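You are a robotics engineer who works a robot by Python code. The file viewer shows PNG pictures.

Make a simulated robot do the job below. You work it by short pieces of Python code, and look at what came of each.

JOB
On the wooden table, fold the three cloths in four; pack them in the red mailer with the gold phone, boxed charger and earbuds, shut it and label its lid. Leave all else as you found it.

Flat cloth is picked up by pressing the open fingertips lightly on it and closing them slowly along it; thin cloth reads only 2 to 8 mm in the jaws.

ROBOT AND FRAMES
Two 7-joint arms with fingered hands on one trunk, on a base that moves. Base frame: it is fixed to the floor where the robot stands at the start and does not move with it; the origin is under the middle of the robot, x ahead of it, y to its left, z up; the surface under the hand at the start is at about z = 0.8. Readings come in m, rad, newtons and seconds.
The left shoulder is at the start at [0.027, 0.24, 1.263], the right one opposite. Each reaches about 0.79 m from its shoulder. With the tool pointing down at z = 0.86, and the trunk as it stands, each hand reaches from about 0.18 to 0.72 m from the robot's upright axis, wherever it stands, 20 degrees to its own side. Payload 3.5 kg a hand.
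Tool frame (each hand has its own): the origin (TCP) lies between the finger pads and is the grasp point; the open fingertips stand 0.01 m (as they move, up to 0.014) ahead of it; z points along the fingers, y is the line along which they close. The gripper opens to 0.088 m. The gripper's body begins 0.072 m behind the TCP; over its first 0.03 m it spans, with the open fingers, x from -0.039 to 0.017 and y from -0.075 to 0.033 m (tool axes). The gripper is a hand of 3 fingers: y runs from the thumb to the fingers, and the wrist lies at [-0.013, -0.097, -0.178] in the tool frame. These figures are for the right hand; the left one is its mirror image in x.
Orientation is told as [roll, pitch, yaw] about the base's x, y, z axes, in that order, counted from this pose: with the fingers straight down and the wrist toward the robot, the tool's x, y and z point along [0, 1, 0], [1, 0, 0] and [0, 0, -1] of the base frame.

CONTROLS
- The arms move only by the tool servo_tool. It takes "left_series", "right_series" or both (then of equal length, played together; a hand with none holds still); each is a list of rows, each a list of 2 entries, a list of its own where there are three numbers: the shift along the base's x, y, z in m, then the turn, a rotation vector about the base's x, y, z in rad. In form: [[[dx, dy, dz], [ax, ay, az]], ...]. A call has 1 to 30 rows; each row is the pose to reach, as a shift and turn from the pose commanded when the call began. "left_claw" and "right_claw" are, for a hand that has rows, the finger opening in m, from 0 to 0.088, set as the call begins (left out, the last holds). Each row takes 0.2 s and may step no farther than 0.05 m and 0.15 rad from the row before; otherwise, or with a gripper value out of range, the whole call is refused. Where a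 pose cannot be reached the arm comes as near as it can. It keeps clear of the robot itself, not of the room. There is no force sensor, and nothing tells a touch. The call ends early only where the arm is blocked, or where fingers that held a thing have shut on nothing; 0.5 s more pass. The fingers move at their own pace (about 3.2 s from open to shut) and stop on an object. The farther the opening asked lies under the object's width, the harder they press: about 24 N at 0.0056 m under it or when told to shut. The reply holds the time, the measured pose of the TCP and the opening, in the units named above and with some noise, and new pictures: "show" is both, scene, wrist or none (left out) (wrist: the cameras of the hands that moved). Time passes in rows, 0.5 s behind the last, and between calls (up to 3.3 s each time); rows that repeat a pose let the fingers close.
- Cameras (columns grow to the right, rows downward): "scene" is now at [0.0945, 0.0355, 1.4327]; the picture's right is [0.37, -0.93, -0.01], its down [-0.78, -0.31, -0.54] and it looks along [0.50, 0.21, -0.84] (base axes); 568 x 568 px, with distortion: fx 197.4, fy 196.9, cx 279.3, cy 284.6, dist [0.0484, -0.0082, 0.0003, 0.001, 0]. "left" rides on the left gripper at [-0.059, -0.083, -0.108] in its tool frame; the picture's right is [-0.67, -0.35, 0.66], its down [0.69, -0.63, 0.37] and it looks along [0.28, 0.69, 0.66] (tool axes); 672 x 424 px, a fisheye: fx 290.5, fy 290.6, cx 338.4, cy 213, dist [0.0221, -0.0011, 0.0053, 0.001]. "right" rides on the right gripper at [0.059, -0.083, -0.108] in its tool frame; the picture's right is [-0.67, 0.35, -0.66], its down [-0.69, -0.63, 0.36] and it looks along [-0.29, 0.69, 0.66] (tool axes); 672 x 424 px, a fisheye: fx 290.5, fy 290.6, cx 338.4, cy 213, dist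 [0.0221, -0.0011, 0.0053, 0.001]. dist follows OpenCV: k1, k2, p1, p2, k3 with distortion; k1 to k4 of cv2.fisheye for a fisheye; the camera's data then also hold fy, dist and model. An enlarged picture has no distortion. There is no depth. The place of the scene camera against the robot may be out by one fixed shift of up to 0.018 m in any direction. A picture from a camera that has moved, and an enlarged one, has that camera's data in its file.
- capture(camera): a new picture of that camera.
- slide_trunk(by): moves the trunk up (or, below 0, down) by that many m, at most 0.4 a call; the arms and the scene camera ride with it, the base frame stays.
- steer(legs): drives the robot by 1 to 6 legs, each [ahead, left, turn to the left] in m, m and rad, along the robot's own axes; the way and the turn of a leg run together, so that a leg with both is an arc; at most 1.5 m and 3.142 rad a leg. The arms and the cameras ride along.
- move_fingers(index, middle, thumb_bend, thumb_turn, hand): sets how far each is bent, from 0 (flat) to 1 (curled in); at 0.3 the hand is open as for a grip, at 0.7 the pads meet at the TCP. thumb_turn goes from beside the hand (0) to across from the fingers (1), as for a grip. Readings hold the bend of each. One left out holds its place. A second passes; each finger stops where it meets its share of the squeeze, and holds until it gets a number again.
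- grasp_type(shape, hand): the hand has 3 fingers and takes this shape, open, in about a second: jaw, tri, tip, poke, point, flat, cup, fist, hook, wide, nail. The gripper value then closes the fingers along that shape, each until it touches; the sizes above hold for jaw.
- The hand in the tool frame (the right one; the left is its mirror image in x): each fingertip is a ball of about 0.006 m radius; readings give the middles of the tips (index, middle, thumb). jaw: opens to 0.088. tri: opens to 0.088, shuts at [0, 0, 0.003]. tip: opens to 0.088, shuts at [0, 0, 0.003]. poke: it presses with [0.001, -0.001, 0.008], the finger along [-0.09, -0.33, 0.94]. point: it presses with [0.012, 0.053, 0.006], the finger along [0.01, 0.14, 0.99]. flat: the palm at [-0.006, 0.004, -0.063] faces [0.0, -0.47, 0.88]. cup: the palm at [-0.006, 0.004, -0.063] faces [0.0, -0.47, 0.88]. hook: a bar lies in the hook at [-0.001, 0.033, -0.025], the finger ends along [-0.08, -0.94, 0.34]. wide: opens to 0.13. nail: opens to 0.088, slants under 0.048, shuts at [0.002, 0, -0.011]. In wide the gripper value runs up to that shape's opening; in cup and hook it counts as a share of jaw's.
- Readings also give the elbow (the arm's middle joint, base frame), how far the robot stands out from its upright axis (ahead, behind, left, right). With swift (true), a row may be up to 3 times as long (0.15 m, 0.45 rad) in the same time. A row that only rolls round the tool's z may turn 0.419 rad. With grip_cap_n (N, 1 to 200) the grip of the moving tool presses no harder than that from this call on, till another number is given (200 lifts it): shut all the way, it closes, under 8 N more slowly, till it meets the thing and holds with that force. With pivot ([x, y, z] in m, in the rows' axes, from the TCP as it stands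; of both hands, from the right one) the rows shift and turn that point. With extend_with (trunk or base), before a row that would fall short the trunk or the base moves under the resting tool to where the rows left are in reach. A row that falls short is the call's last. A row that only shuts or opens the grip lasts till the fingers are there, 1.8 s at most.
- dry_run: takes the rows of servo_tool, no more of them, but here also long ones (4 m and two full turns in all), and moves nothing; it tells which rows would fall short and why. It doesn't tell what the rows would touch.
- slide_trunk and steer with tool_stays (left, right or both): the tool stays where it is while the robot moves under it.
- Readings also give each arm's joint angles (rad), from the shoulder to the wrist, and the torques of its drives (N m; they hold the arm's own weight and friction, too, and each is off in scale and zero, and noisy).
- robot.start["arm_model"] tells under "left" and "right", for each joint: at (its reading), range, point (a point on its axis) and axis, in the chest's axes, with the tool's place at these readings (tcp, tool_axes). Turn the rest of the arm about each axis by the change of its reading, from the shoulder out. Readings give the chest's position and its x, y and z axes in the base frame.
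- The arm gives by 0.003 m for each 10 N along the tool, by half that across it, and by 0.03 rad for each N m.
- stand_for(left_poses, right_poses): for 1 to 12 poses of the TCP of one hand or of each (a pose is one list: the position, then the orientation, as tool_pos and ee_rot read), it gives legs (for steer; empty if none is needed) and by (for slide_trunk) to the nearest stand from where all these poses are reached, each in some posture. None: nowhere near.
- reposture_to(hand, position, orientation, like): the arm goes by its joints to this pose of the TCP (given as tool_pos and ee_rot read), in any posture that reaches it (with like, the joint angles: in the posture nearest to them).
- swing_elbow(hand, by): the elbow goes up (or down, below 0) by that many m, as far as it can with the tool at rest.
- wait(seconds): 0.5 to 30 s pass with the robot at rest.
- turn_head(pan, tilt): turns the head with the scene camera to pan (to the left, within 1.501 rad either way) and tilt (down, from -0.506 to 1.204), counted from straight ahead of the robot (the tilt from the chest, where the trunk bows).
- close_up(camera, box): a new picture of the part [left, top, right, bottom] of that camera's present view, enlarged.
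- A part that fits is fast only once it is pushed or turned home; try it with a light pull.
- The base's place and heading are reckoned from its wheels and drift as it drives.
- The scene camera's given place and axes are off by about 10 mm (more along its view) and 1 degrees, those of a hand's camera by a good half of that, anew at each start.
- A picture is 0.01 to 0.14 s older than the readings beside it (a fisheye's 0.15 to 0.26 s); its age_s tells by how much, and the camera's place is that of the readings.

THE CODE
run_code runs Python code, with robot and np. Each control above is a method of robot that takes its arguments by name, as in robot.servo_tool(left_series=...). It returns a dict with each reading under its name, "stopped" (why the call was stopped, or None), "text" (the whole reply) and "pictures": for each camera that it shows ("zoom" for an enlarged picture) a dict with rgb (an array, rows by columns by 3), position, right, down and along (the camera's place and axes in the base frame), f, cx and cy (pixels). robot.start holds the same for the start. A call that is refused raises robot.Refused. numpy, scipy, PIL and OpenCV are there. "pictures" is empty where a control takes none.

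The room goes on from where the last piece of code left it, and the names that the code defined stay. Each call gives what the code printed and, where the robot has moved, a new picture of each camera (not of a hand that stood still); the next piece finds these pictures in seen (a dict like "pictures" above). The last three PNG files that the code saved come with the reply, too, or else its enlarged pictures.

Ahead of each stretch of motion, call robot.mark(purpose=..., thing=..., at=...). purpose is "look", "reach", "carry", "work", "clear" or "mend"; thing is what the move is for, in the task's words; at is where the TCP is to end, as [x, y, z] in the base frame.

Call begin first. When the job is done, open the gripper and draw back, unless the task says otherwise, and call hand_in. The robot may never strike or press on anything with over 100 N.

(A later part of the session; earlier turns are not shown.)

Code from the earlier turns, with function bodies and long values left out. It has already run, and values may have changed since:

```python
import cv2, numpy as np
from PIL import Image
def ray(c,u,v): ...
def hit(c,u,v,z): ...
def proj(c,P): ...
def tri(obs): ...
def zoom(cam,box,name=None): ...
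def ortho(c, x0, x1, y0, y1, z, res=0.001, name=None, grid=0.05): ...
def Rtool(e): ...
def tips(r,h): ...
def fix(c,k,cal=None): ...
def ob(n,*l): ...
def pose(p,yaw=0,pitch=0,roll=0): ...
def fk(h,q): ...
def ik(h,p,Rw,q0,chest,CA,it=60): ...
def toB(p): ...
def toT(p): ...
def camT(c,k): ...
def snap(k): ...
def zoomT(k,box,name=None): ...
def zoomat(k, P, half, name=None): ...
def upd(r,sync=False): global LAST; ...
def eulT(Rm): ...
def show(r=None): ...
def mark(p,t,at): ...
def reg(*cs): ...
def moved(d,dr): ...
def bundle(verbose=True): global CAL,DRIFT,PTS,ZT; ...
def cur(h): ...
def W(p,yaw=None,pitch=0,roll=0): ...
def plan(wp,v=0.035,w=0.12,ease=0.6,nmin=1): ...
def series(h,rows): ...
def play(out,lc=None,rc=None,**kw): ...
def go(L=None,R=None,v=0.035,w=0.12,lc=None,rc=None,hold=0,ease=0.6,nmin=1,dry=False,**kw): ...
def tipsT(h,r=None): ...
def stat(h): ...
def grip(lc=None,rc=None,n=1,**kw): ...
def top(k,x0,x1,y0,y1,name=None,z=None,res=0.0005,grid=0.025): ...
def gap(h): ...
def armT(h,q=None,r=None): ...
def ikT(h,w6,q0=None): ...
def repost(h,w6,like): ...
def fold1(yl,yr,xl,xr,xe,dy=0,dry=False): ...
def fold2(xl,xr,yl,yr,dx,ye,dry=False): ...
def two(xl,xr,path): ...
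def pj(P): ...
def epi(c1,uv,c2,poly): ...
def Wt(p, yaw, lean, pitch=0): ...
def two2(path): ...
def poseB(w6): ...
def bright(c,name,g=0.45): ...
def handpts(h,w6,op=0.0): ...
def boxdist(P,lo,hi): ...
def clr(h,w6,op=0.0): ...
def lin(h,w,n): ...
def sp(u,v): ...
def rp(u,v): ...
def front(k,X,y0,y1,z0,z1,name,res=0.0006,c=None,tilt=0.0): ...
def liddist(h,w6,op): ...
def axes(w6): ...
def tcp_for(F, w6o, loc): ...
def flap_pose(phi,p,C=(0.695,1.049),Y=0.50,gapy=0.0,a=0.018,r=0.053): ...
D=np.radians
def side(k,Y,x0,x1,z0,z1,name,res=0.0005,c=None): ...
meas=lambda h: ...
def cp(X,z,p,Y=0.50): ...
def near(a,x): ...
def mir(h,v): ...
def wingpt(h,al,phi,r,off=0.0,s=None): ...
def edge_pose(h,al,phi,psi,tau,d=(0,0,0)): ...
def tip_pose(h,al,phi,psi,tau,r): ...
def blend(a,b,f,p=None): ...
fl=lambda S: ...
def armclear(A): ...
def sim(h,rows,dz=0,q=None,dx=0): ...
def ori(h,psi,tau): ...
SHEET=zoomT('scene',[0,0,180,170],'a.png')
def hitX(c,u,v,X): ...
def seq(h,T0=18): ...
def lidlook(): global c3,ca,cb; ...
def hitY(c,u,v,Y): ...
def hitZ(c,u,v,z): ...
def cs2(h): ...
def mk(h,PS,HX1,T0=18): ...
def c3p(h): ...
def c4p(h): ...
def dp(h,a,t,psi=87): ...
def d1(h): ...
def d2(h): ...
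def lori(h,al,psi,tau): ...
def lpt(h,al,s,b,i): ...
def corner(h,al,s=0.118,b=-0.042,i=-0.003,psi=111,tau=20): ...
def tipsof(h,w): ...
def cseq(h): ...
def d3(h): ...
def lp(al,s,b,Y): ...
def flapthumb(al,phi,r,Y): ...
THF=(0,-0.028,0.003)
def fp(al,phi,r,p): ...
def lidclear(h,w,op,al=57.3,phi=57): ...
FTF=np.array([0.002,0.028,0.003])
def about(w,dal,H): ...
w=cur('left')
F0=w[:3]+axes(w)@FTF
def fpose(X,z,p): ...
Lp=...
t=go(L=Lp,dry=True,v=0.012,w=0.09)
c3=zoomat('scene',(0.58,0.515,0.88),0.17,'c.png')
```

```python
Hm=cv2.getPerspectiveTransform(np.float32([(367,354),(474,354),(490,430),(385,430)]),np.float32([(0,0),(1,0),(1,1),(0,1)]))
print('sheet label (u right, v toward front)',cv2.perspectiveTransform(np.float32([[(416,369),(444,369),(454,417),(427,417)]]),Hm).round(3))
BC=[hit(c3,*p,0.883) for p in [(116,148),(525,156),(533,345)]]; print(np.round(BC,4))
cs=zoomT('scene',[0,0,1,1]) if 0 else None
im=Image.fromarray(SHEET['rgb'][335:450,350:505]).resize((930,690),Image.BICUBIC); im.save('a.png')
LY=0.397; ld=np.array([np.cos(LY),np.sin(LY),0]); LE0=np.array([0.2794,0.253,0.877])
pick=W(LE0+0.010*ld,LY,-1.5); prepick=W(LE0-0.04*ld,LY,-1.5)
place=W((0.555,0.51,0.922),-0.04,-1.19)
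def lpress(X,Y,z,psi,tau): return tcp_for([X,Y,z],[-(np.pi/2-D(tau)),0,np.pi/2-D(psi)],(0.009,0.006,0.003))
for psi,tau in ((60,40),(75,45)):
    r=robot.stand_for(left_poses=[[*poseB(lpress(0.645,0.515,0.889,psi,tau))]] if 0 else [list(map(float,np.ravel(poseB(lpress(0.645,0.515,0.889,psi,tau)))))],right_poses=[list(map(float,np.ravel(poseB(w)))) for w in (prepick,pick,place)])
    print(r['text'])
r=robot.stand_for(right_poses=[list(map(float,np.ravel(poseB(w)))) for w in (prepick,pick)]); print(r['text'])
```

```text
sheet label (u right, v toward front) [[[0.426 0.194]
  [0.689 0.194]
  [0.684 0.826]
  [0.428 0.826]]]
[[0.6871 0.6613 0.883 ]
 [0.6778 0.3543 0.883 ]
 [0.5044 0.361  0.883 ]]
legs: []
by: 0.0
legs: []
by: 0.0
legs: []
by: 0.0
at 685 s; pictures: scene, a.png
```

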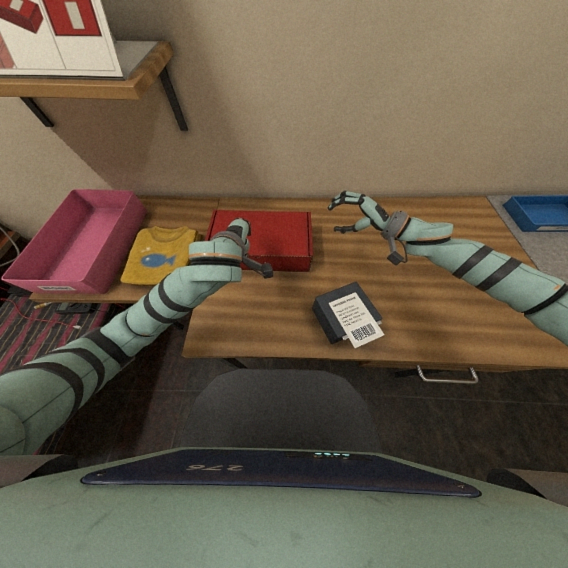

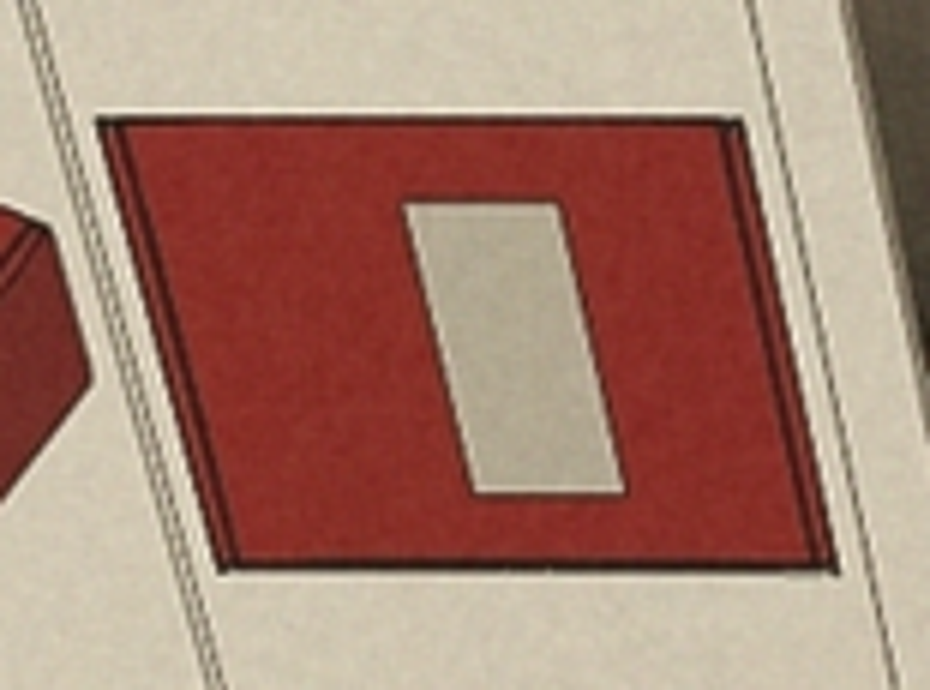

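```python
Hm=cv2.getPerspectiveTransform(np.float32([(97,118),(742,118),(837,573),(219,573)]),np.float32([(0,0),(1,0),(1,1),(0,1)]))
print(cv2.perspectiveTransform(np.float32([[(404,202),(559,202),(627,493),(473,493)]]),Hm).mean(1))
DISP=np.array([(0.385,0.363),(0.430,0.254),(0.332,0.213),(0.294,0.218),(0.2645,0.288),(0.287,0.322)])
r0=list(near(cur('right'),[0,0,0,0.5,-0.9,0.6]))
def way(dx=0):
    A=[W((0.42,0.25,0.99),LY,-1.0),W((0.27,0.225,0.95),LY,-1.25),prepick,pick]
    B=[W(LE0+0.005*ld+[0,0,0.04],LY,-1.35),W((0.33,0.38,0.98),0.2,-1.25),W((0.50,0.49,0.97),0,-1.2),place]
    return A,B
A,B=way()
for dx in (0,-0.06,-0.12,-0.18):
    o=plan({'right':A+B})['right']; s=sim('right',o,dx=dx)
    print(dx,'clear',round(min(x[0] for x in s),3),'at place',round(s[-1][0],3),'err',round(max(x[1] for x in s),4),'q4max',round(max(x[2][3] for x in s),2),'el end',np.round(s[-1][3],2))
t=go(R=A+B,L=lin('left',W((0.56,0.68,0.97),-0.5,-0.4),8),dry=True)
```

```text
[[0.5658 0.4981]]
0 clear 0.043 at place 0.043 err 0.0313 q4max 2.48 el end [0.13 0.33 0.9 ]
-0.06 clear 0.048 at place 0.048 err 0.0338 q4max 2.44 el end [0.13 0.33 0.91]
-0.12 clear 0.048 at place 0.048 err 0.0501 q4max 2.3 el end [0.12 0.34 0.94]
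-0.18 clear 0.044 at place 0.048 err 0.056 q4max 2.16 el end [0.13 0.36 1.02]
32 rows: right hand would fall short: row 9, 10 (row 9: joint 4 at its end (1 is at the shoulder); short by 0.028 m and 0.017 rad; another posture of the arm reaches the last pose; with extend_with the robot looks for a place from which the rows are in reach)
left fingertips at the last pose, as now bent (base frame): [[0.59, 0.399, 0.977], [0.595, 0.412, 0.977], [0.544, 0.424, 0.956]]
right fingertips at the last pose, as now bent (base frame): [[0.592, 0.25, 0.945], [0.592, 0.236, 0.945], [0.57, 0.245, 0.894]]
at 685 s; pictures: scene
```

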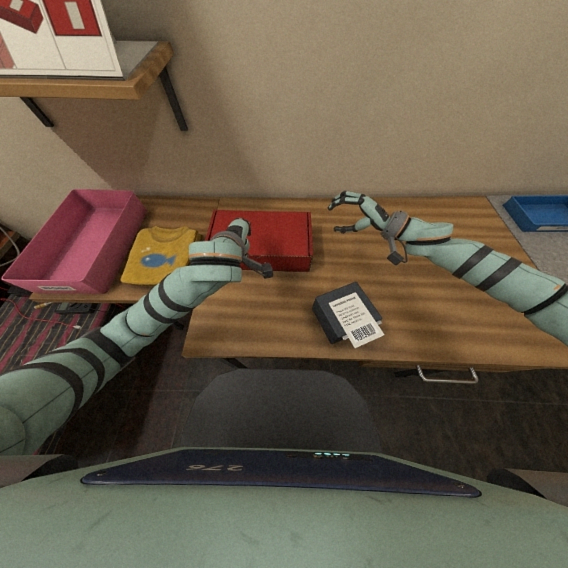

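```python
A=[W((0.44,0.22,0.975),LY,-1.05),W((0.30,0.17,0.925),LY,-1.3),W(LE0-0.055*ld+[0,-0.01,0.004],LY,-1.47),pick]
B=[W(LE0+0.005*ld+[0,0,0.04],LY,-1.35),W((0.34,0.36,0.97),0.25,-1.25),W((0.50,0.47,0.96),0,-1.2),W((0.553,0.495,0.922),-0.034,-1.19)]
o=plan({'right':A+B})['right']
for dx in (-0.10,):
    s=sim('right',o,dx=dx)
    for x,w in list(zip(s,o))[::2]: print(np.round(w,2),np.round(x[2],2),'el',np.round(x[3],2),round(x[0],3),round(x[1],3))
```

```text
[ 0.56  0.31  0.97  0.48 -0.92  0.6 ] [ 0.88  0.85 -0.83  1.23 -0.28  0.68  1.32] el [0.19 0.04 1.04] 0.111 0.0
[ 0.54  0.29  0.97  0.34 -0.93  0.55] [ 0.72  0.92 -0.72  1.49 -0.21  0.37  1.31] el [0.16 0.01 1.03] 0.102 0.0
[ 0.52  0.27  0.97  0.19 -0.95  0.48] [ 0.52  0.93 -0.55  1.73 -0.19  0.06  1.27] el [ 0.11 -0.    1.01] 0.088 0.0
[ 0.48  0.25  0.97  0.06 -0.99  0.42] [ 0.3   0.87 -0.37  1.94 -0.24 -0.15  1.22] el [ 0.06 -0.    0.97] 0.079 0.0
[ 0.44  0.22  0.97  0.   -1.05  0.4 ] [ 0.08  0.79 -0.22  2.07 -0.35 -0.14  1.17] el [0.   0.01 0.95] 0.083 0.0
[ 0.38  0.19  0.96  0.   -1.14  0.4 ] [-0.18  0.63 -0.03  2.12 -0.5   0.16  1.05] el [-0.08  0.04  0.93] 0.107 0.0
[ 0.31  0.17  0.93  0.   -1.27  0.4 ] [-0.39  0.39  0.11  2.06 -0.6   0.63  0.78] el [-0.15  0.1   0.92] 0.1 0.0
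[ 0.25  0.2   0.89  0.   -1.42  0.4 ] [-0.53  0.2   0.08  1.94 -0.66  1.07  0.44] el [-0.19  0.17  0.92] 0.131 0.0
[ 0.26  0.25  0.88  0.   -1.49  0.4 ] [-0.46  0.09 -0.01  1.84 -0.72  1.15  0.29] el [-0.17  0.2   0.9 ] 0.109 0.0
[ 0.28  0.25  0.92  0.   -1.35  0.4 ] [-0.47  0.16 -0.05  2.09 -0.72  0.74  0.57] el [-0.17  0.18  0.91] 0.108 0.0
[ 0.31  0.31  0.96  0.   -1.28  0.33] [-0.42  0.13 -0.24  2.27 -0.79  0.3   0.71] el [-0.16  0.19  0.9 ] 0.104 0.0
[ 0.35  0.37  0.97  0.   -1.24  0.23] [-0.3  -0.07 -0.41  2.21 -0.87  0.05  0.66] el [-0.12  0.25  0.88] 0.07 0.0
[ 0.4   0.41  0.97  0.   -1.22  0.13] [-0.2  -0.35 -0.38  2.01 -0.99  0.07  0.53] el [-0.08  0.33  0.89] 0.06 0.0
[ 0.45  0.45  0.96  0.   -1.21  0.05] [-0.01 -0.37 -0.29  1.77  0.22  0.14 -0.83] el [-0.03  0.33  0.89] 0.037 0.039
[ 0.5   0.47  0.96  0.   -1.2   0.  ] [ 0.26 -0.37 -0.34  1.54  0.96  0.44 -1.59] el [0.04 0.34 0.9 ] 0.072 0.0
[ 0.53  0.49  0.94  0.   -1.19 -0.02] [ 0.42 -0.35 -0.32  1.32  0.89  0.6  -1.52] el [0.08 0.34 0.91] 0.062 0.0
[ 0.55  0.5   0.92  0.   -1.19 -0.03] [ 0.55 -0.31 -0.32  1.11  0.84  0.74 -1.43] el [0.11 0.33 0.92] 0.048 0.0
at 685 s; pictures: none, as the robot has not moved
```

```python
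mark('reach','label',pick[:3])
r=upd(robot.steer(legs=[[-0.10,0,0]]),True); print(r['stopped'],toT([*r['robot x, y, heading'][:2],0]),np.round(cur('right'),3),np.round(cur('left'),3))
top('scene',0.24,0.46,0.17,0.41,'b.png',z=0.877,res=0.0003)
A=[W((0.38,0.235,0.965),LY,-1.08),W((0.28,0.195,0.93),LY,-1.3),W(LE0-0.05*ld+[0,-0.004,0.002],LY,-1.49)]
def dispclear(w,op):
    P=handpts('right',w,op); cnt=cv2.convexHull((DISP*1e4).astype(np.float32))
    return round(float(min(np.hypot(max(0,-cv2.pointPolygonTest(cnt,(float(p[0]*1e4),float(p[1]*1e4)),True))/1e4,max(0,p[2]-0.88)) for p in P)),3)
o=plan({'right':A},v=0.03)['right']; print([dispclear(w,0.04) for w in o])
t=go(R=A+[pick],dry=True)
```

```text
None [-0.0617  0.4489  0.    ] [ 0.459  0.314  0.967  0.524 -0.913  0.628] [ 0.403  0.535  0.935 -0.    -0.36  -0.002]
[0.064, 0.063, 0.059, 0.057, 0.057, 0.056, 0.055, 0.052, 0.044, 0.034, 0.033, 0.04, 0.046, 0.05, 0.051]
16 rows: every row is in reach
right fingertips at the last pose, as now bent (base frame): [[0.342, -0.026, 0.902], [0.349, -0.039, 0.902], [0.34, -0.032, 0.848]]
at 687 s; pictures: scene, right, left, b.png
```

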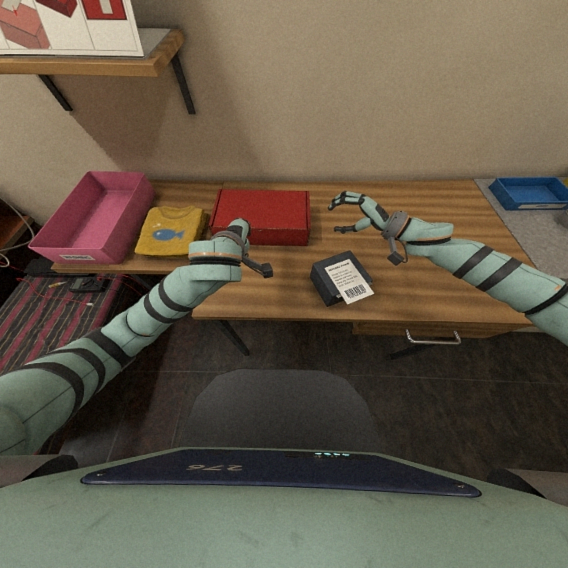

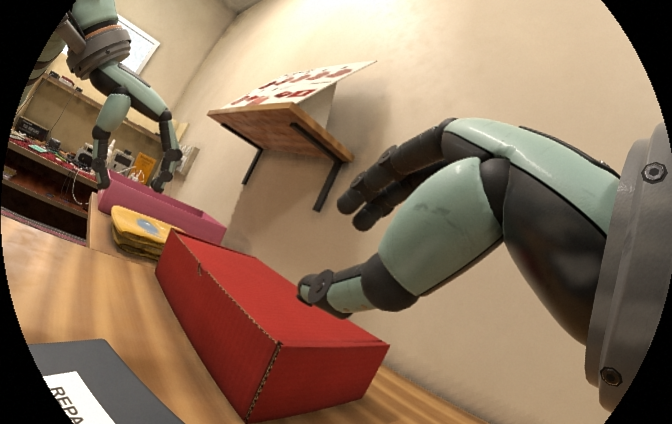

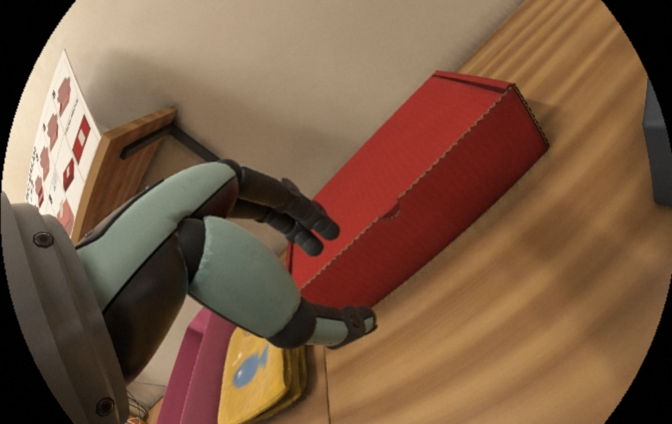

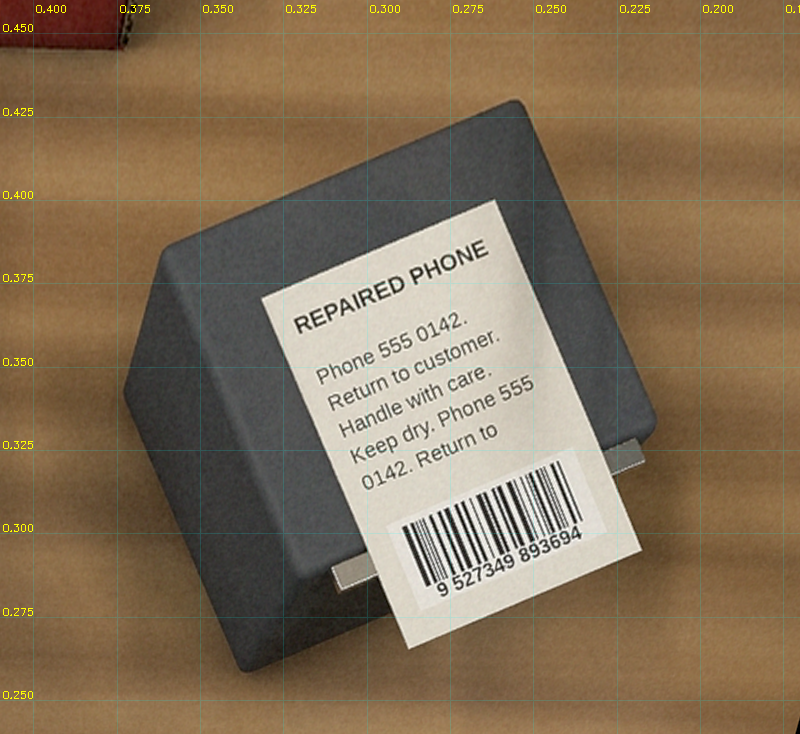

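```python
go(R=A,v=0.035,w=0.12,rc=0.036)
stat('right'); print(tipsT('right'),toT(LAST['right_elbow']),LAST['right_joint angles'])
ca=zoomat('right',LE0+0.01*ld,0.06,'a.png')
c3=zoomat('scene',LE0+0.03*ld,0.09,'c.png')
```

```text
z cmd 0.8790 meas 0.8776 w 0.0354 tips [[0.0054, 0.0238, 0.0026], [-0.0088, 0.024, 0.0031], [-0.0001, -0.024, 0.0032]] tau [-1.08, 1.64, 1.22, 3.82, 0.14, 0.38, -0.04] eul [ 0.042 -1.487  0.356]
[[0.2378 0.2373 0.9011]
 [0.2437 0.2244 0.9012]
 [0.2367 0.2311 0.8534]] [-0.1911  0.1615  0.919 ] [-0.532, 0.208, -0.082, 1.876, -0.565, 1.162, 0.173]
at 690 s; pictures: scene, right, a.png, c.png
```

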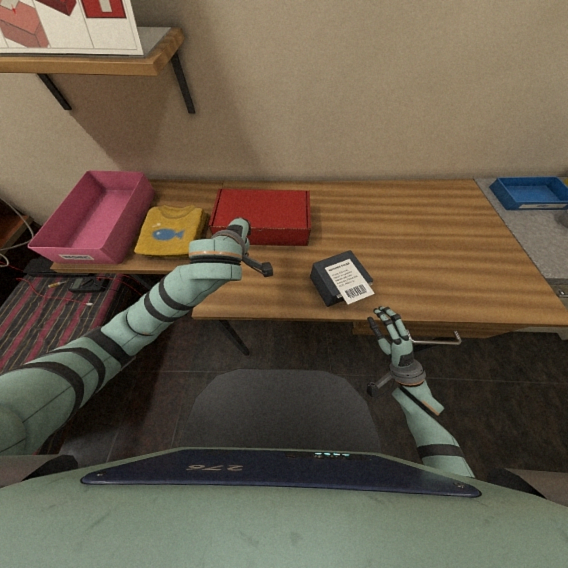

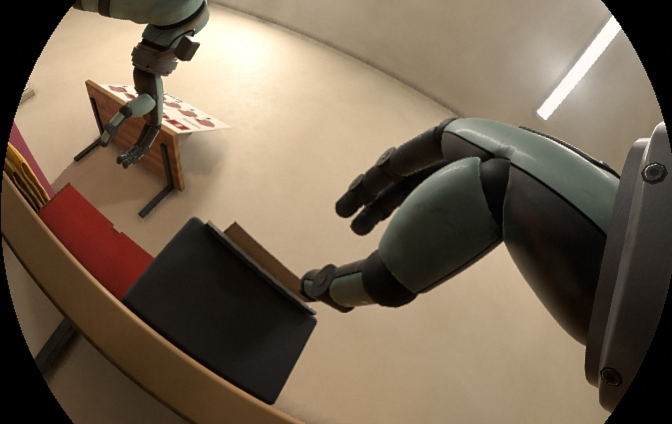

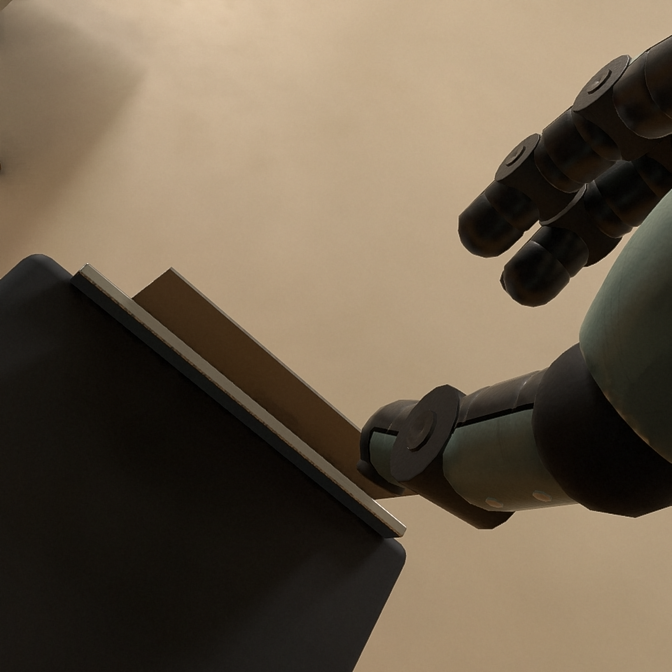

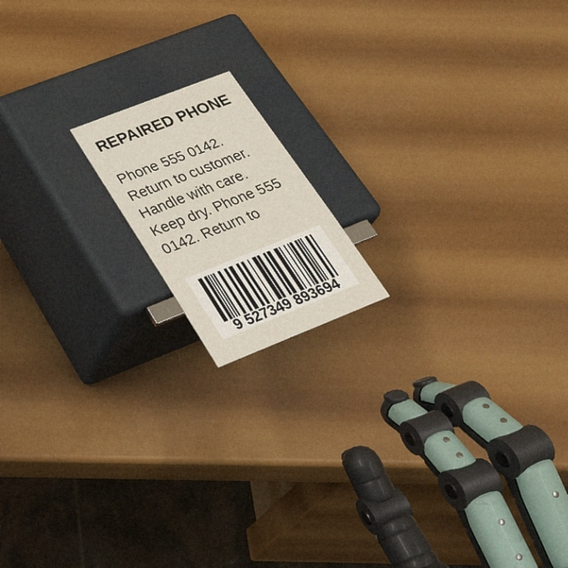

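```python
BL_=tri([(ca,171,267),(c3,219,367)]); print('label near-left',BL_)
print('bar left',tri([(ca,87,263),(c3,155,325)]),'bar right',tri([(ca,406,529),(c3,376,236)]))
zl=BL_[0][2]
LC=np.array([hit(c3,*p,zl) for p in [(70,129),(229,71),(389,296),(219,367)]]); print(np.round(LC,4))
```

```text
label near-left (array([0.2661, 0.2871, 0.8758]), [0.00046753473417626625, 0.00046753473417626376])
bar left (array([0.2835, 0.3079, 0.8753]), [5.120197997443433e-05, 5.120197997430064e-05]) bar right (array([0.3225, 0.2164, 0.8748]), [0.0002201732281207943, 0.0002201732281206554])
[[0.3718 0.331  0.8758]
 [0.4011 0.2612 0.8758]
 [0.2958 0.2173 0.8758]
 [0.2663 0.2866 0.8758]]
at 690 s; pictures: none, as the robot has not moved
```

```python
LY=0.398; ld=np.array([np.cos(LY),np.sin(LY),0]); LE0=np.array([0.281,0.252,0.8775])
pick=W(LE0+0.0105*ld,LY,-1.52)
go(R=[pick],v=0.018)
grip(rc=0.0,n=2,grip_cap_n=10); stat('right'); print(gap('right'),tipsT('right'))
ca=zoomat('right',LE0+0.012*ld,0.05,'a.png')
c3=zoomat('scene',LE0+0.03*ld,0.09,'c.png')
```

```text
z cmd 0.8775 meas 0.8761 w 0.0 tips [[0.0052, 0.0054, 0.003], [-0.0087, 0.0046, 0.0046], [0.0005, -0.0032, 0.0026]] tau [0.3, 1.19, 1.5, 3.69, 0.16, 0.36, -0.05] eul [-0.002 -1.52   0.399]
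0.0082 [[0.294  0.2617 0.8813]
 [0.3008 0.2495 0.8805]
 [0.2951 0.2571 0.8728]]
at 695 s; pictures: scene, right, a.png, c.png
```

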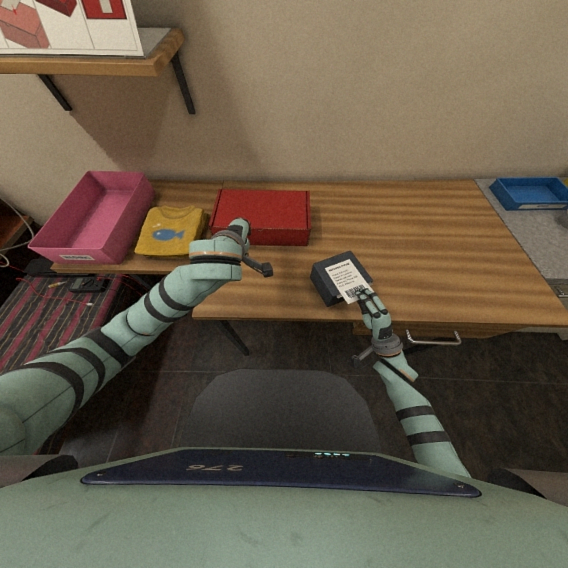

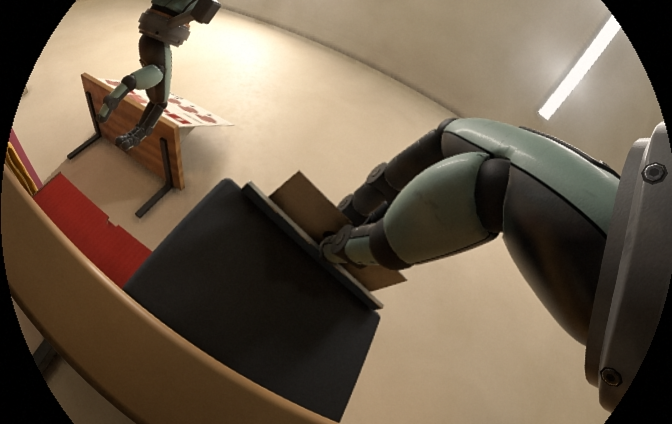

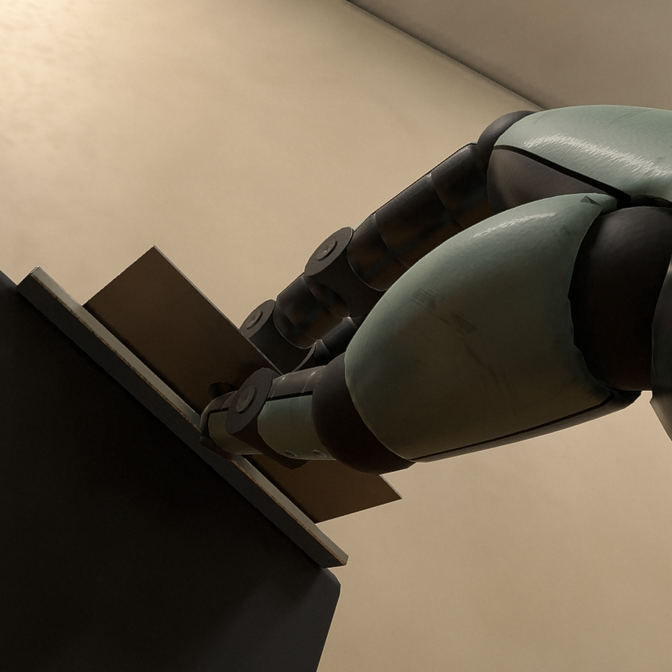

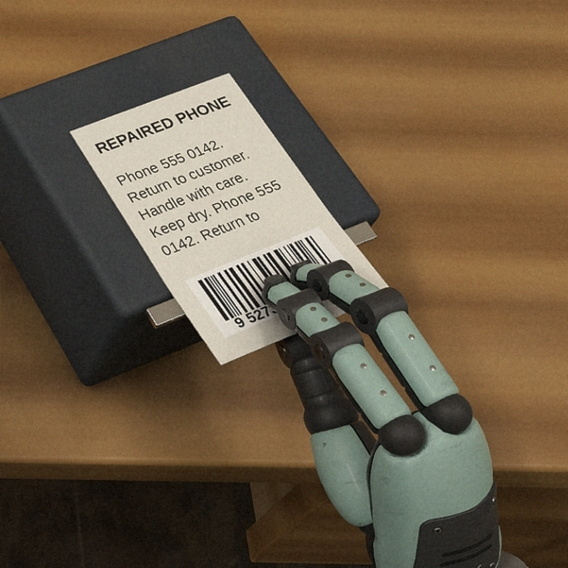

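```python
mark('carry','label',(0.553,0.495,0.922))
p0=np.array(pick[:3])
go(R=[W(p0-0.002*ld+[0,0,0.008],LY,-1.46),W(p0-0.005*ld+[0,0,0.024],LY,-1.38)],v=0.006)
stat('right'); print(gap('right'),tipsT('right'))
ca=zoomat('right',LE0+0.03*ld+[0,0,0.02],0.06,'a.png')
c3=zoomat('scene',LE0+0.03*ld,0.09,'c.png')
```

```text
z cmd 0.9015 meas 0.9003 w 0.0 tips [[0.0043, 0.0058, 0.0026], [-0.0087, 0.0046, 0.0046], [0.0005, -0.0032, 0.0026]] tau [-0.32, 1.91, 1.3, 4.15, 0.09, 0.41, -0.12] eul [-0.    -1.382  0.396]
0.0084 [[0.2894 0.2592 0.9055]
 [0.296  0.2479 0.904 ]
 [0.2893 0.2551 0.8967]]
at 696 s; pictures: scene, right, a.png, c.png
```

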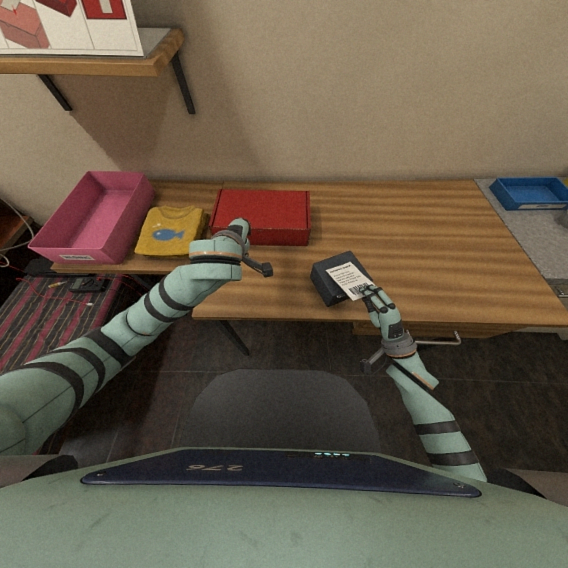

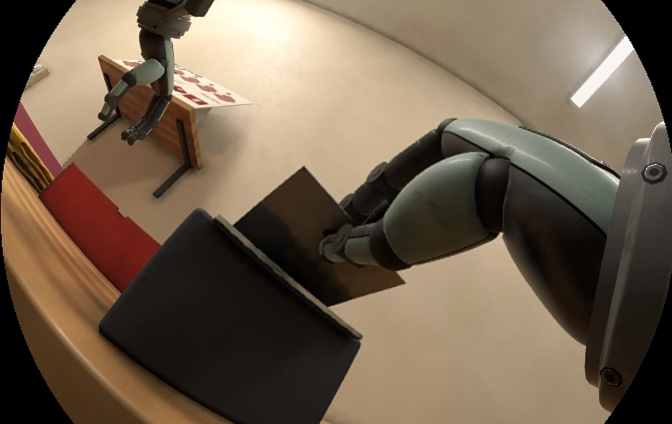

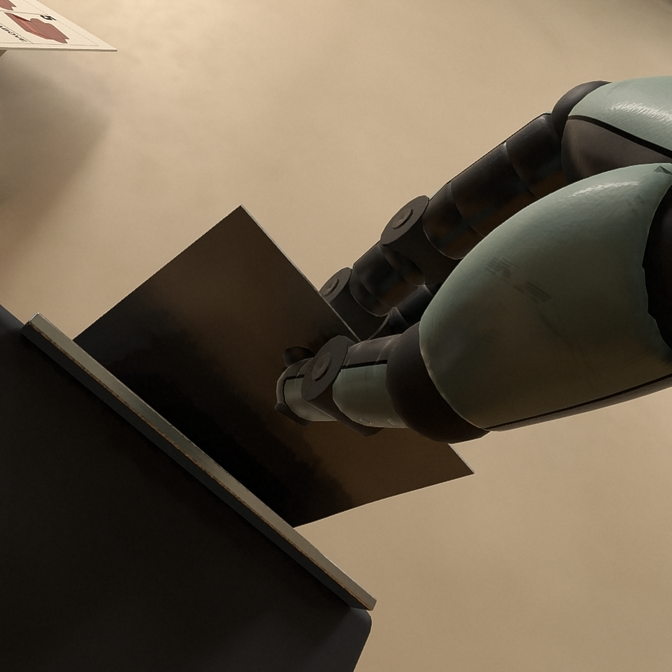

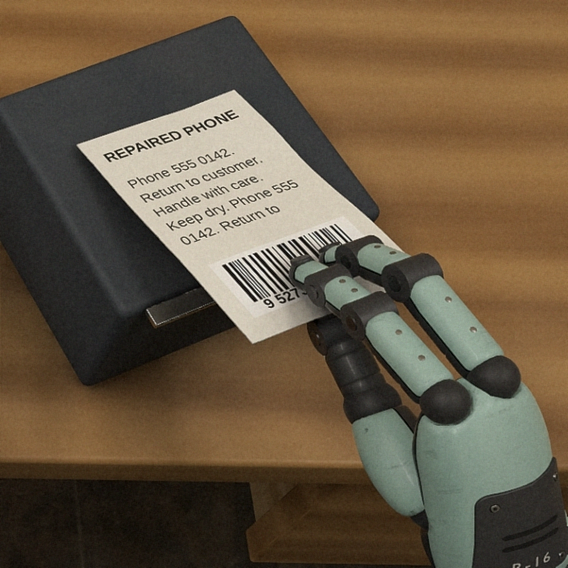

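```python
Lw=lpress(0.63,0.60,0.945,65,42)
l0=list(cur('left')); Lp=[blend(l0,Lw,0.4,(0.48,0.57,0.955)),Lw]
Rp=[W(p0-0.008*ld+[0,0,0.06],LY,-1.38),W((0.30,0.29,0.985),0.34,-1.38)]
t=go(R=Rp,L=Lp,dry=True)
if 'every row' in t:
    go(R=Rp,L=Lp,v=0.022,w=0.1,lc=0.0)
    stat('right'); print(gap('right'),tipsT('right'),toT(LAST['right_elbow']))
    cc=cur('right')[:3]+[0.04,0.015,-0.02]
    ca=zoomat('right',cc,0.06,'a.png'); c3=zoomat('scene',cc,0.08,'c.png')
```

```text
9 rows: every row is in reach
left fingertips at the last pose, as now bent (base frame): [[0.67, 0.345, 0.954], [0.665, 0.353, 0.944], [0.62, 0.32, 0.951]]
right fingertips at the last pose, as now bent (base frame): [[0.35, 0.007, 0.989], [0.357, -0.005, 0.988], [0.35, 0.002, 0.98]]
z cmd 0.9850 meas 0.9835 w 0.0 tips [[0.0043, 0.0058, 0.0026], [-0.0087, 0.0046, 0.0046], [0.0005, -0.0032, 0.0026]] tau [0.4, 1.32, 0.63, 4.36, 0.06, 0.34, -0.06] eul [ 0.007 -1.375  0.337]
0.0084 [[0.3042 0.2953 0.9887]
 [0.3103 0.2836 0.9871]
 [0.3039 0.2911 0.9799]] [-0.1576  0.1552  0.903 ]
at 701 s; pictures: scene, right, left, a.png, c.png
```

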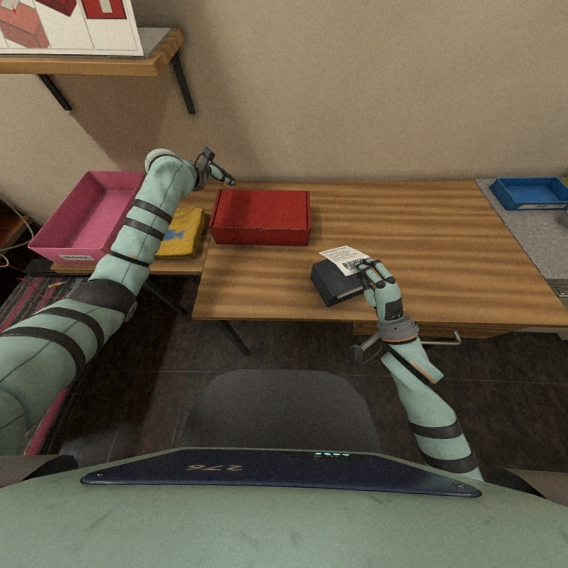

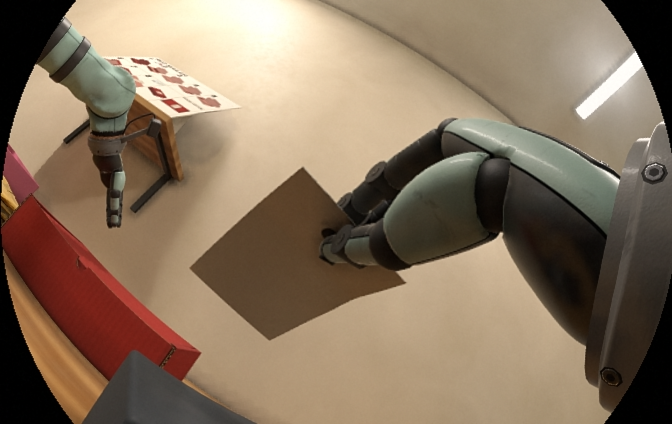

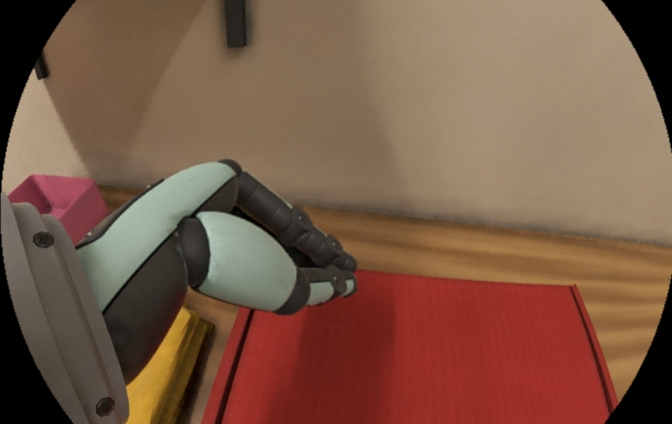

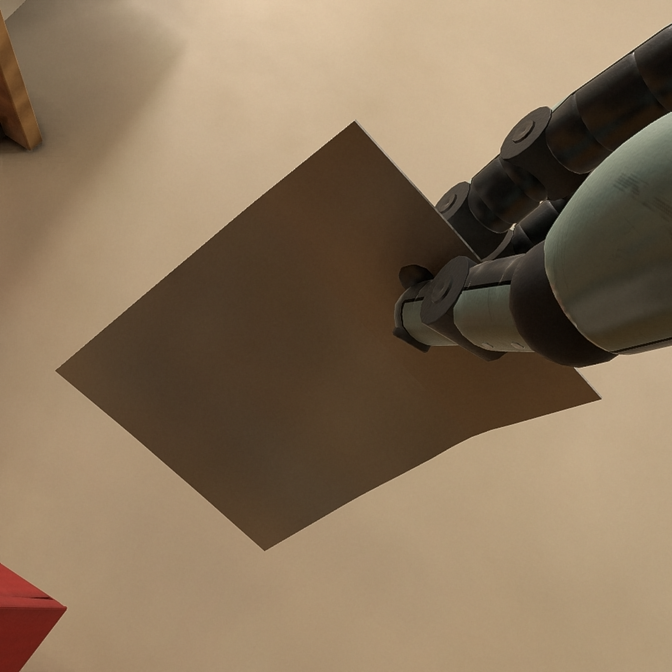

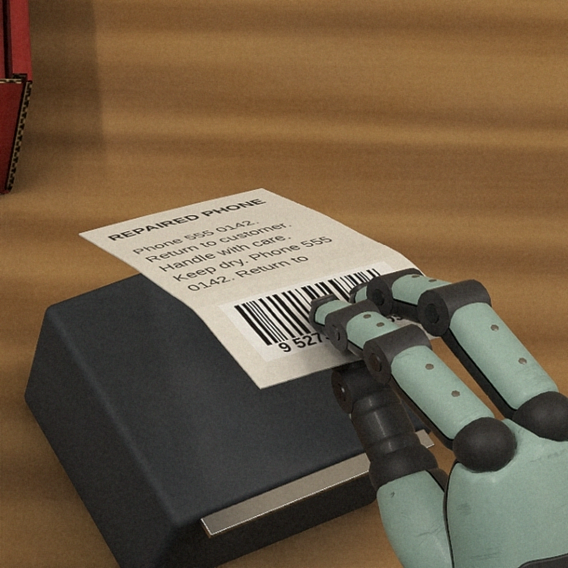

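```python
m=meas('right'); Rm=axes(m)
LT={}
for n,a,b in [('NL',(356,121),(258,388)),('FL',(55,371),(79,233)),('FR',(265,550),(262,188)),('kinkR',(472,437),(392,248))]:
    P,e=tri([(ca,*a),(c3,*b)]); LT[n]=Rm.T@(P-m[:3]); print(n,np.round(P,4),round(e[0],4),'tool',np.round(LT[n],4))
top('scene',0.47,0.72,0.33,0.70,'a.png',z=0.882,res=0.0005)
top('left',0.47,0.72,0.33,0.70,'b.png',z=0.882,res=0.0005)
```

```text
NL [0.2778 0.3227 0.9918] 0.0007 tool [ 0.039   0.0058 -0.0133]
FL [0.3725 0.3598 0.9429] 0.0 tool [ 0.0419 -0.0224  0.0959]
FR [0.3976 0.2884 0.9378] 0.0001 tool [-0.0337 -0.0274  0.0964]
kinkR [0.3394 0.265  0.9776] 0.0016 tool [-0.0361 -0.0006  0.0272]
at 701 s; pictures: a.png, b.png
```

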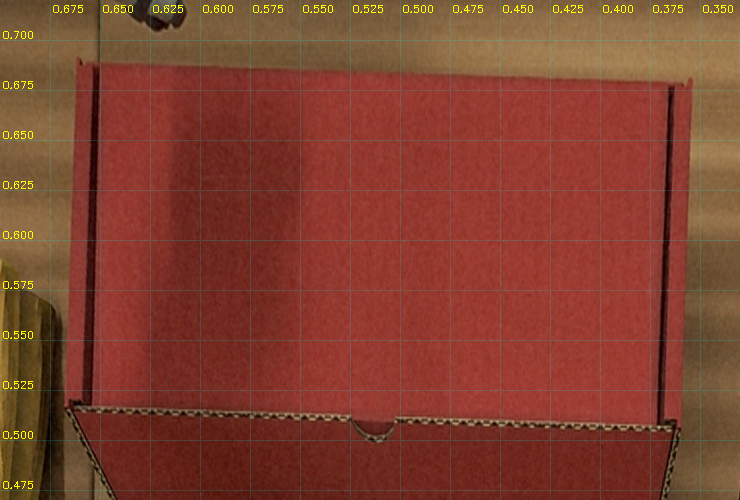

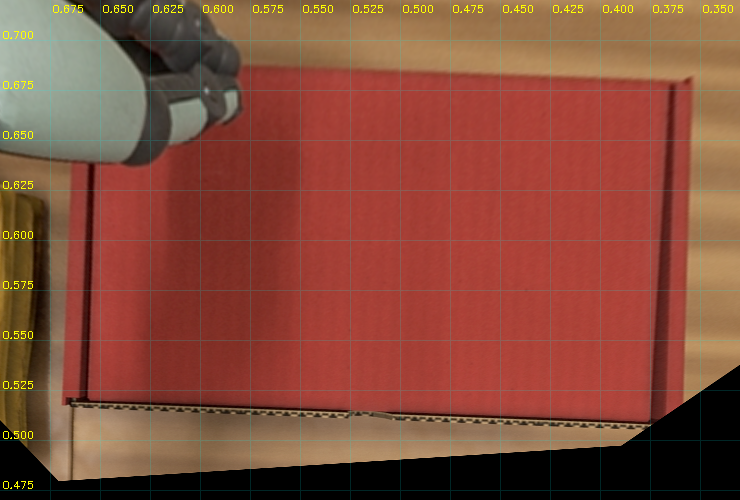

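```python
YL_=-0.048; FE=np.array([0.654,0.490,0.8825]); FEt=(LT['FL']+LT['FR'])/2
def land(p,dz=0): return tcp_for(FE+[0,0,dz],[0,p,YL_],FEt)
print(np.round(land(-1.3),4))
Rp=[W((0.37,0.39,1.0),0.2,-1.33),W((0.49,0.475,0.995),0.0,-1.3),land(-1.3,0.03)]
t=go(R=Rp+[land(-1.3),W((0.557,0.489,0.906),YL_,-1.1)],dry=True)
o=plan({'right':Rp+[land(-1.3),W((0.557,0.489,0.906),YL_,-1.1)]})['right']; s=sim('right',o); print([round(float(x[0]),3) for x in s],np.round(s[-1][3],2))
if 'every row' in t:
    go(R=Rp[:2],v=0.03,w=0.1)
    stat('right'); print(gap('right'),toT(LAST['right_elbow']),LAST['right_joint angles'],armclear(armT('right')))
    o=plan({'right':Rp[2:]+[land(-1.3),W((0.557,0.489,0.906),YL_,-1.1)]})['right']; s=sim('right',o); print([round(float(x[0]),3) for x in s],np.round(s[-1][3],2))
```

```text
[ 0.5679  0.49    0.9322  0.     -1.3    -0.048 ]
15 rows: every row is in reach
right fingertips at the last pose, as now bent (base frame): [[0.59, 0.23, 0.909], [0.591, 0.216, 0.907], [0.586, 0.224, 0.901]]
[0.104, 0.091, 0.078, 0.069, 0.067, 0.067, 0.058, 0.082, 0.077, 0.06, 0.045, 0.036, 0.03, 0.037, 0.05] [0.11 0.34 0.93]
z cmd 0.9950 meas 0.9936 w 0.0 tips [[0.0043, 0.0058, 0.0026], [-0.0087, 0.0046, 0.0046], [0.0005, -0.0032, 0.0026]] tau [6.79, -1.52, 3.09, 3.94, -0.4, -0.05, -0.08] eul [-0.01  -1.299  0.015]
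0.0084 [0.1524 0.2111 0.918 ] [0.649, 0.134, -0.904, 1.597, 1.41, 1.251, -1.946] 0.019852521402122028
[0.014, 0.013, 0.01, 0.004, 0.004, 0.008] [0.18 0.26 0.94]
at 706 s; pictures: scene, right
```

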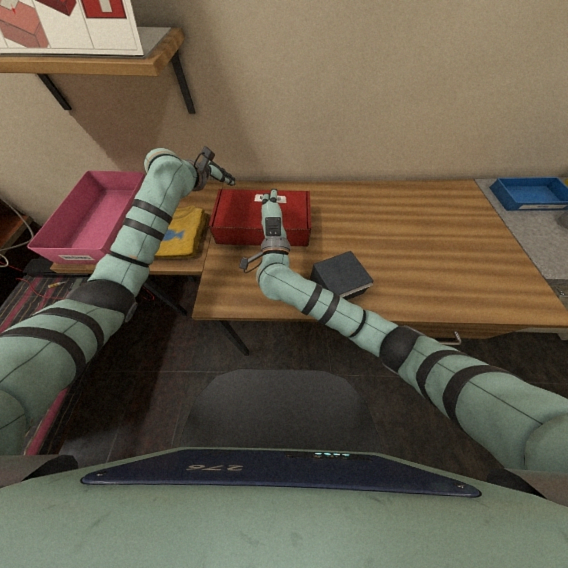

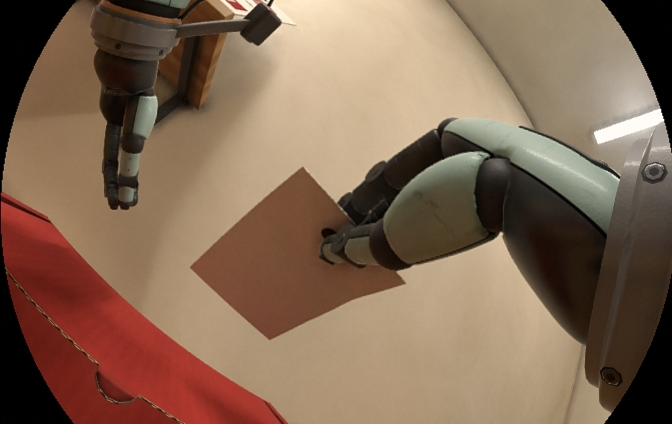

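```python
DISP=np.array([(0.385,0.363),(0.430,0.254),(0.332,0.213),(0.321,0.216),(0.282,0.309),(0.287,0.322)])
r=upd(robot.swing_elbow(hand='right',by=0.08)); print(r['stopped'],toT(r['right_elbow']),r['right_joint angles'])
Rq=[land(-1.3,0.03),land(-1.3,0.008)]
o=plan({'right':Rq+[W((0.557,0.489,0.906),YL_,-1.1)]})['right']; s=sim('right',o); print([round(float(x[0]),3) for x in s],np.round(s[-1][3],2))
t=go(R=Rq+[W((0.557,0.489,0.906),YL_,-1.1)],dry=True)
if 'every row' in t and min(x[0] for x in s)>0.012:
    go(R=Rq,v=[0.03,0.015])
    stat('right'); print(toT(LAST['right_elbow']),armclear(armT('right')))
    cb=zoomat('left',(0.61,0.49,0.90),0.075,'b.png'); c3=zoomat('scene',(0.61,0.49,0.90),0.10,'c.png'); ca=zoomat('right',(0.62,0.49,0.90),0.05,'a.png')
```

```text
None [0.2329 0.1821 0.994 ] [1.009, 0.326, -1.323, 1.607, 1.548, 1.792, -1.993]
[0.036, 0.037, 0.031, 0.018, 0.015, 0.017] [0.24 0.24 1.  ]
6 rows: every row is in reach
right fingertips at the last pose, as now bent (base frame): [[0.59, 0.23, 0.909], [0.591, 0.216, 0.907], [0.586, 0.224, 0.901]]
z cmd 0.9402 meas 0.9383 w 0.0 tips [[0.0043, 0.0058, 0.0026], [-0.0104, 0.0043, 0.0028], [0.0005, -0.0032, 0.0026]] tau [8.81, 0.89, 4.28, 1.96, -0.31, -0.02, -0.11] eul [-0.012 -1.295 -0.032]
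[0.239  0.2538 1.004 ] 0.019181668579902722
at 709 s; pictures: scene, right, b.png, c.png, a.png
```

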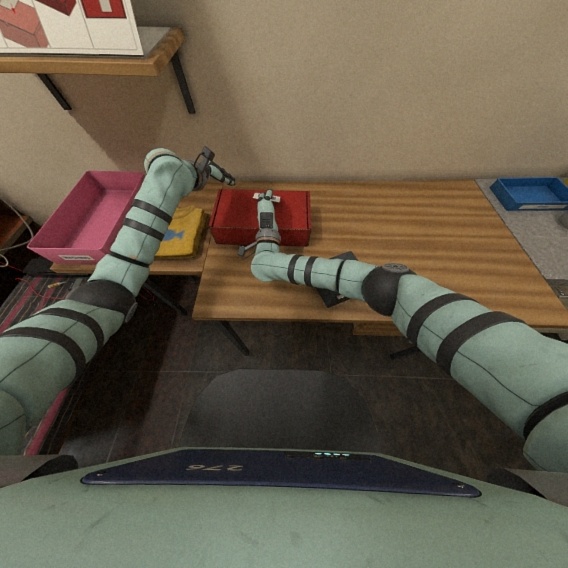

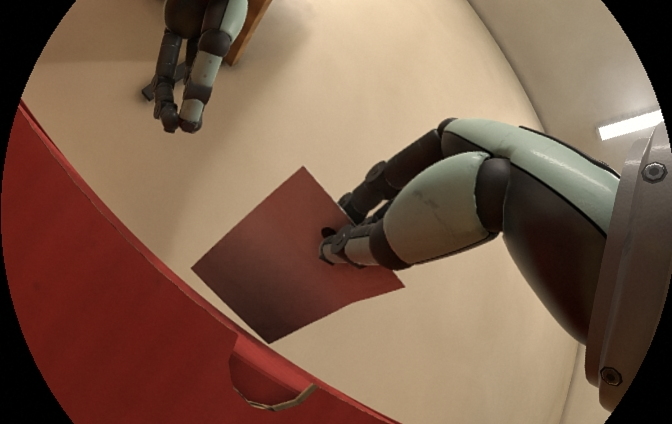

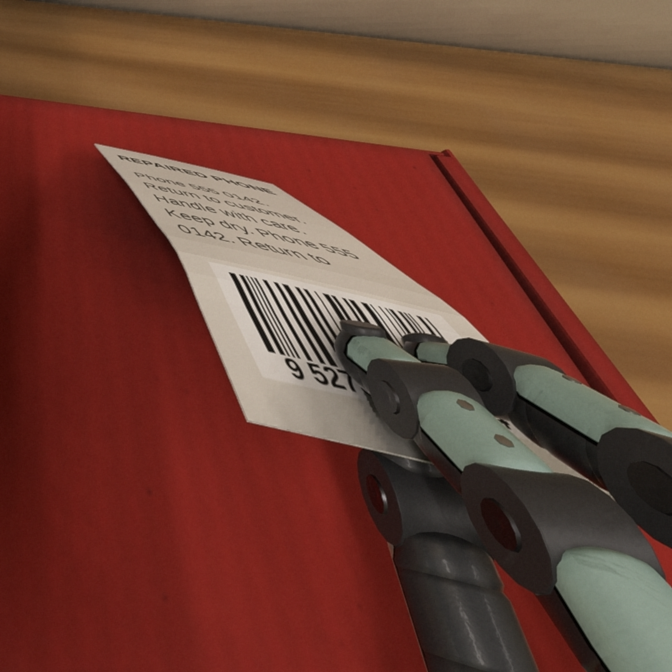

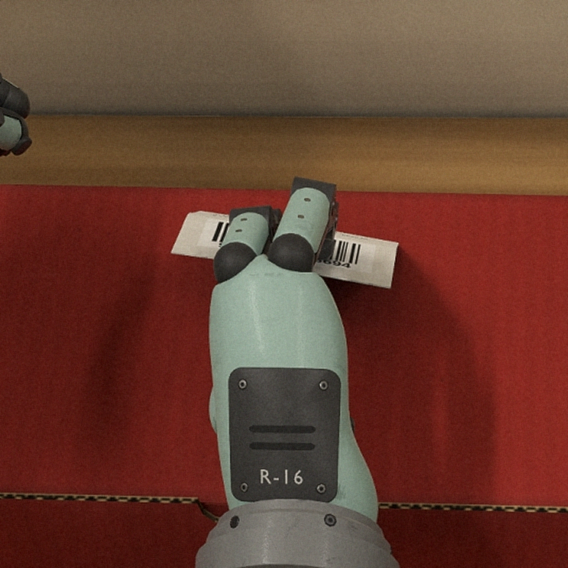

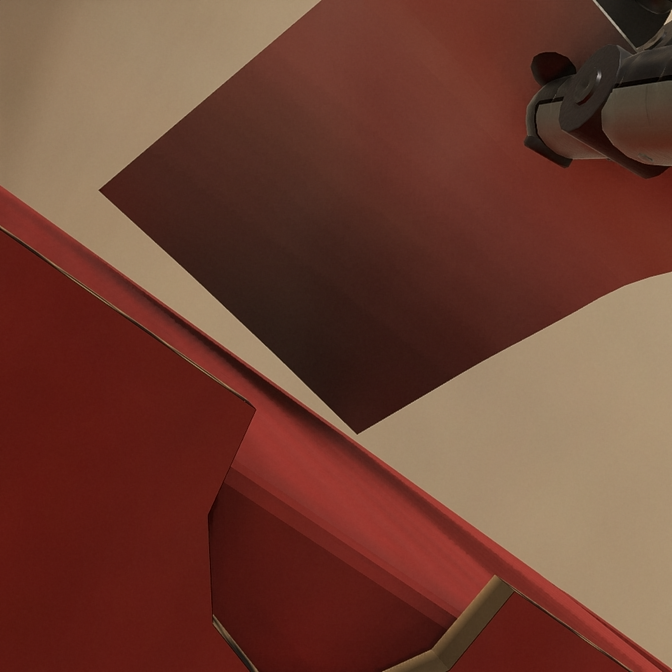

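```python
Q={}
for n,o_ in [('FL',[(ca,99,190),(cb,94,145)]),('FR',[(ca,357,434),(cb,282,189)]),('NL',[(cb,247,421),(c3,170,253)])]:
    P,e=tri(o_); Q[n]=P; print(n,np.round(P,4),round(e[0],4))
cr=snap('right'); P,e=tri([(cr,404,287),(c3,391,288)]); Q['NR']=P; print('NR',np.round(P,4),e[0])
print(meas('right'))
```

```text
FL [0.6582 0.5272 0.8912] 0.0006
FR [0.6516 0.4498 0.8841] 0.0029
NL [0.5612 0.5288 0.9479] 0.0013
NR [0.5544 0.4551 0.9391] 0.0013273476810024534
[ 0.5701  0.4906  0.9383 -0.012  -1.295  -0.032 ]
at 709 s; pictures: none, as the robot has not moved
```

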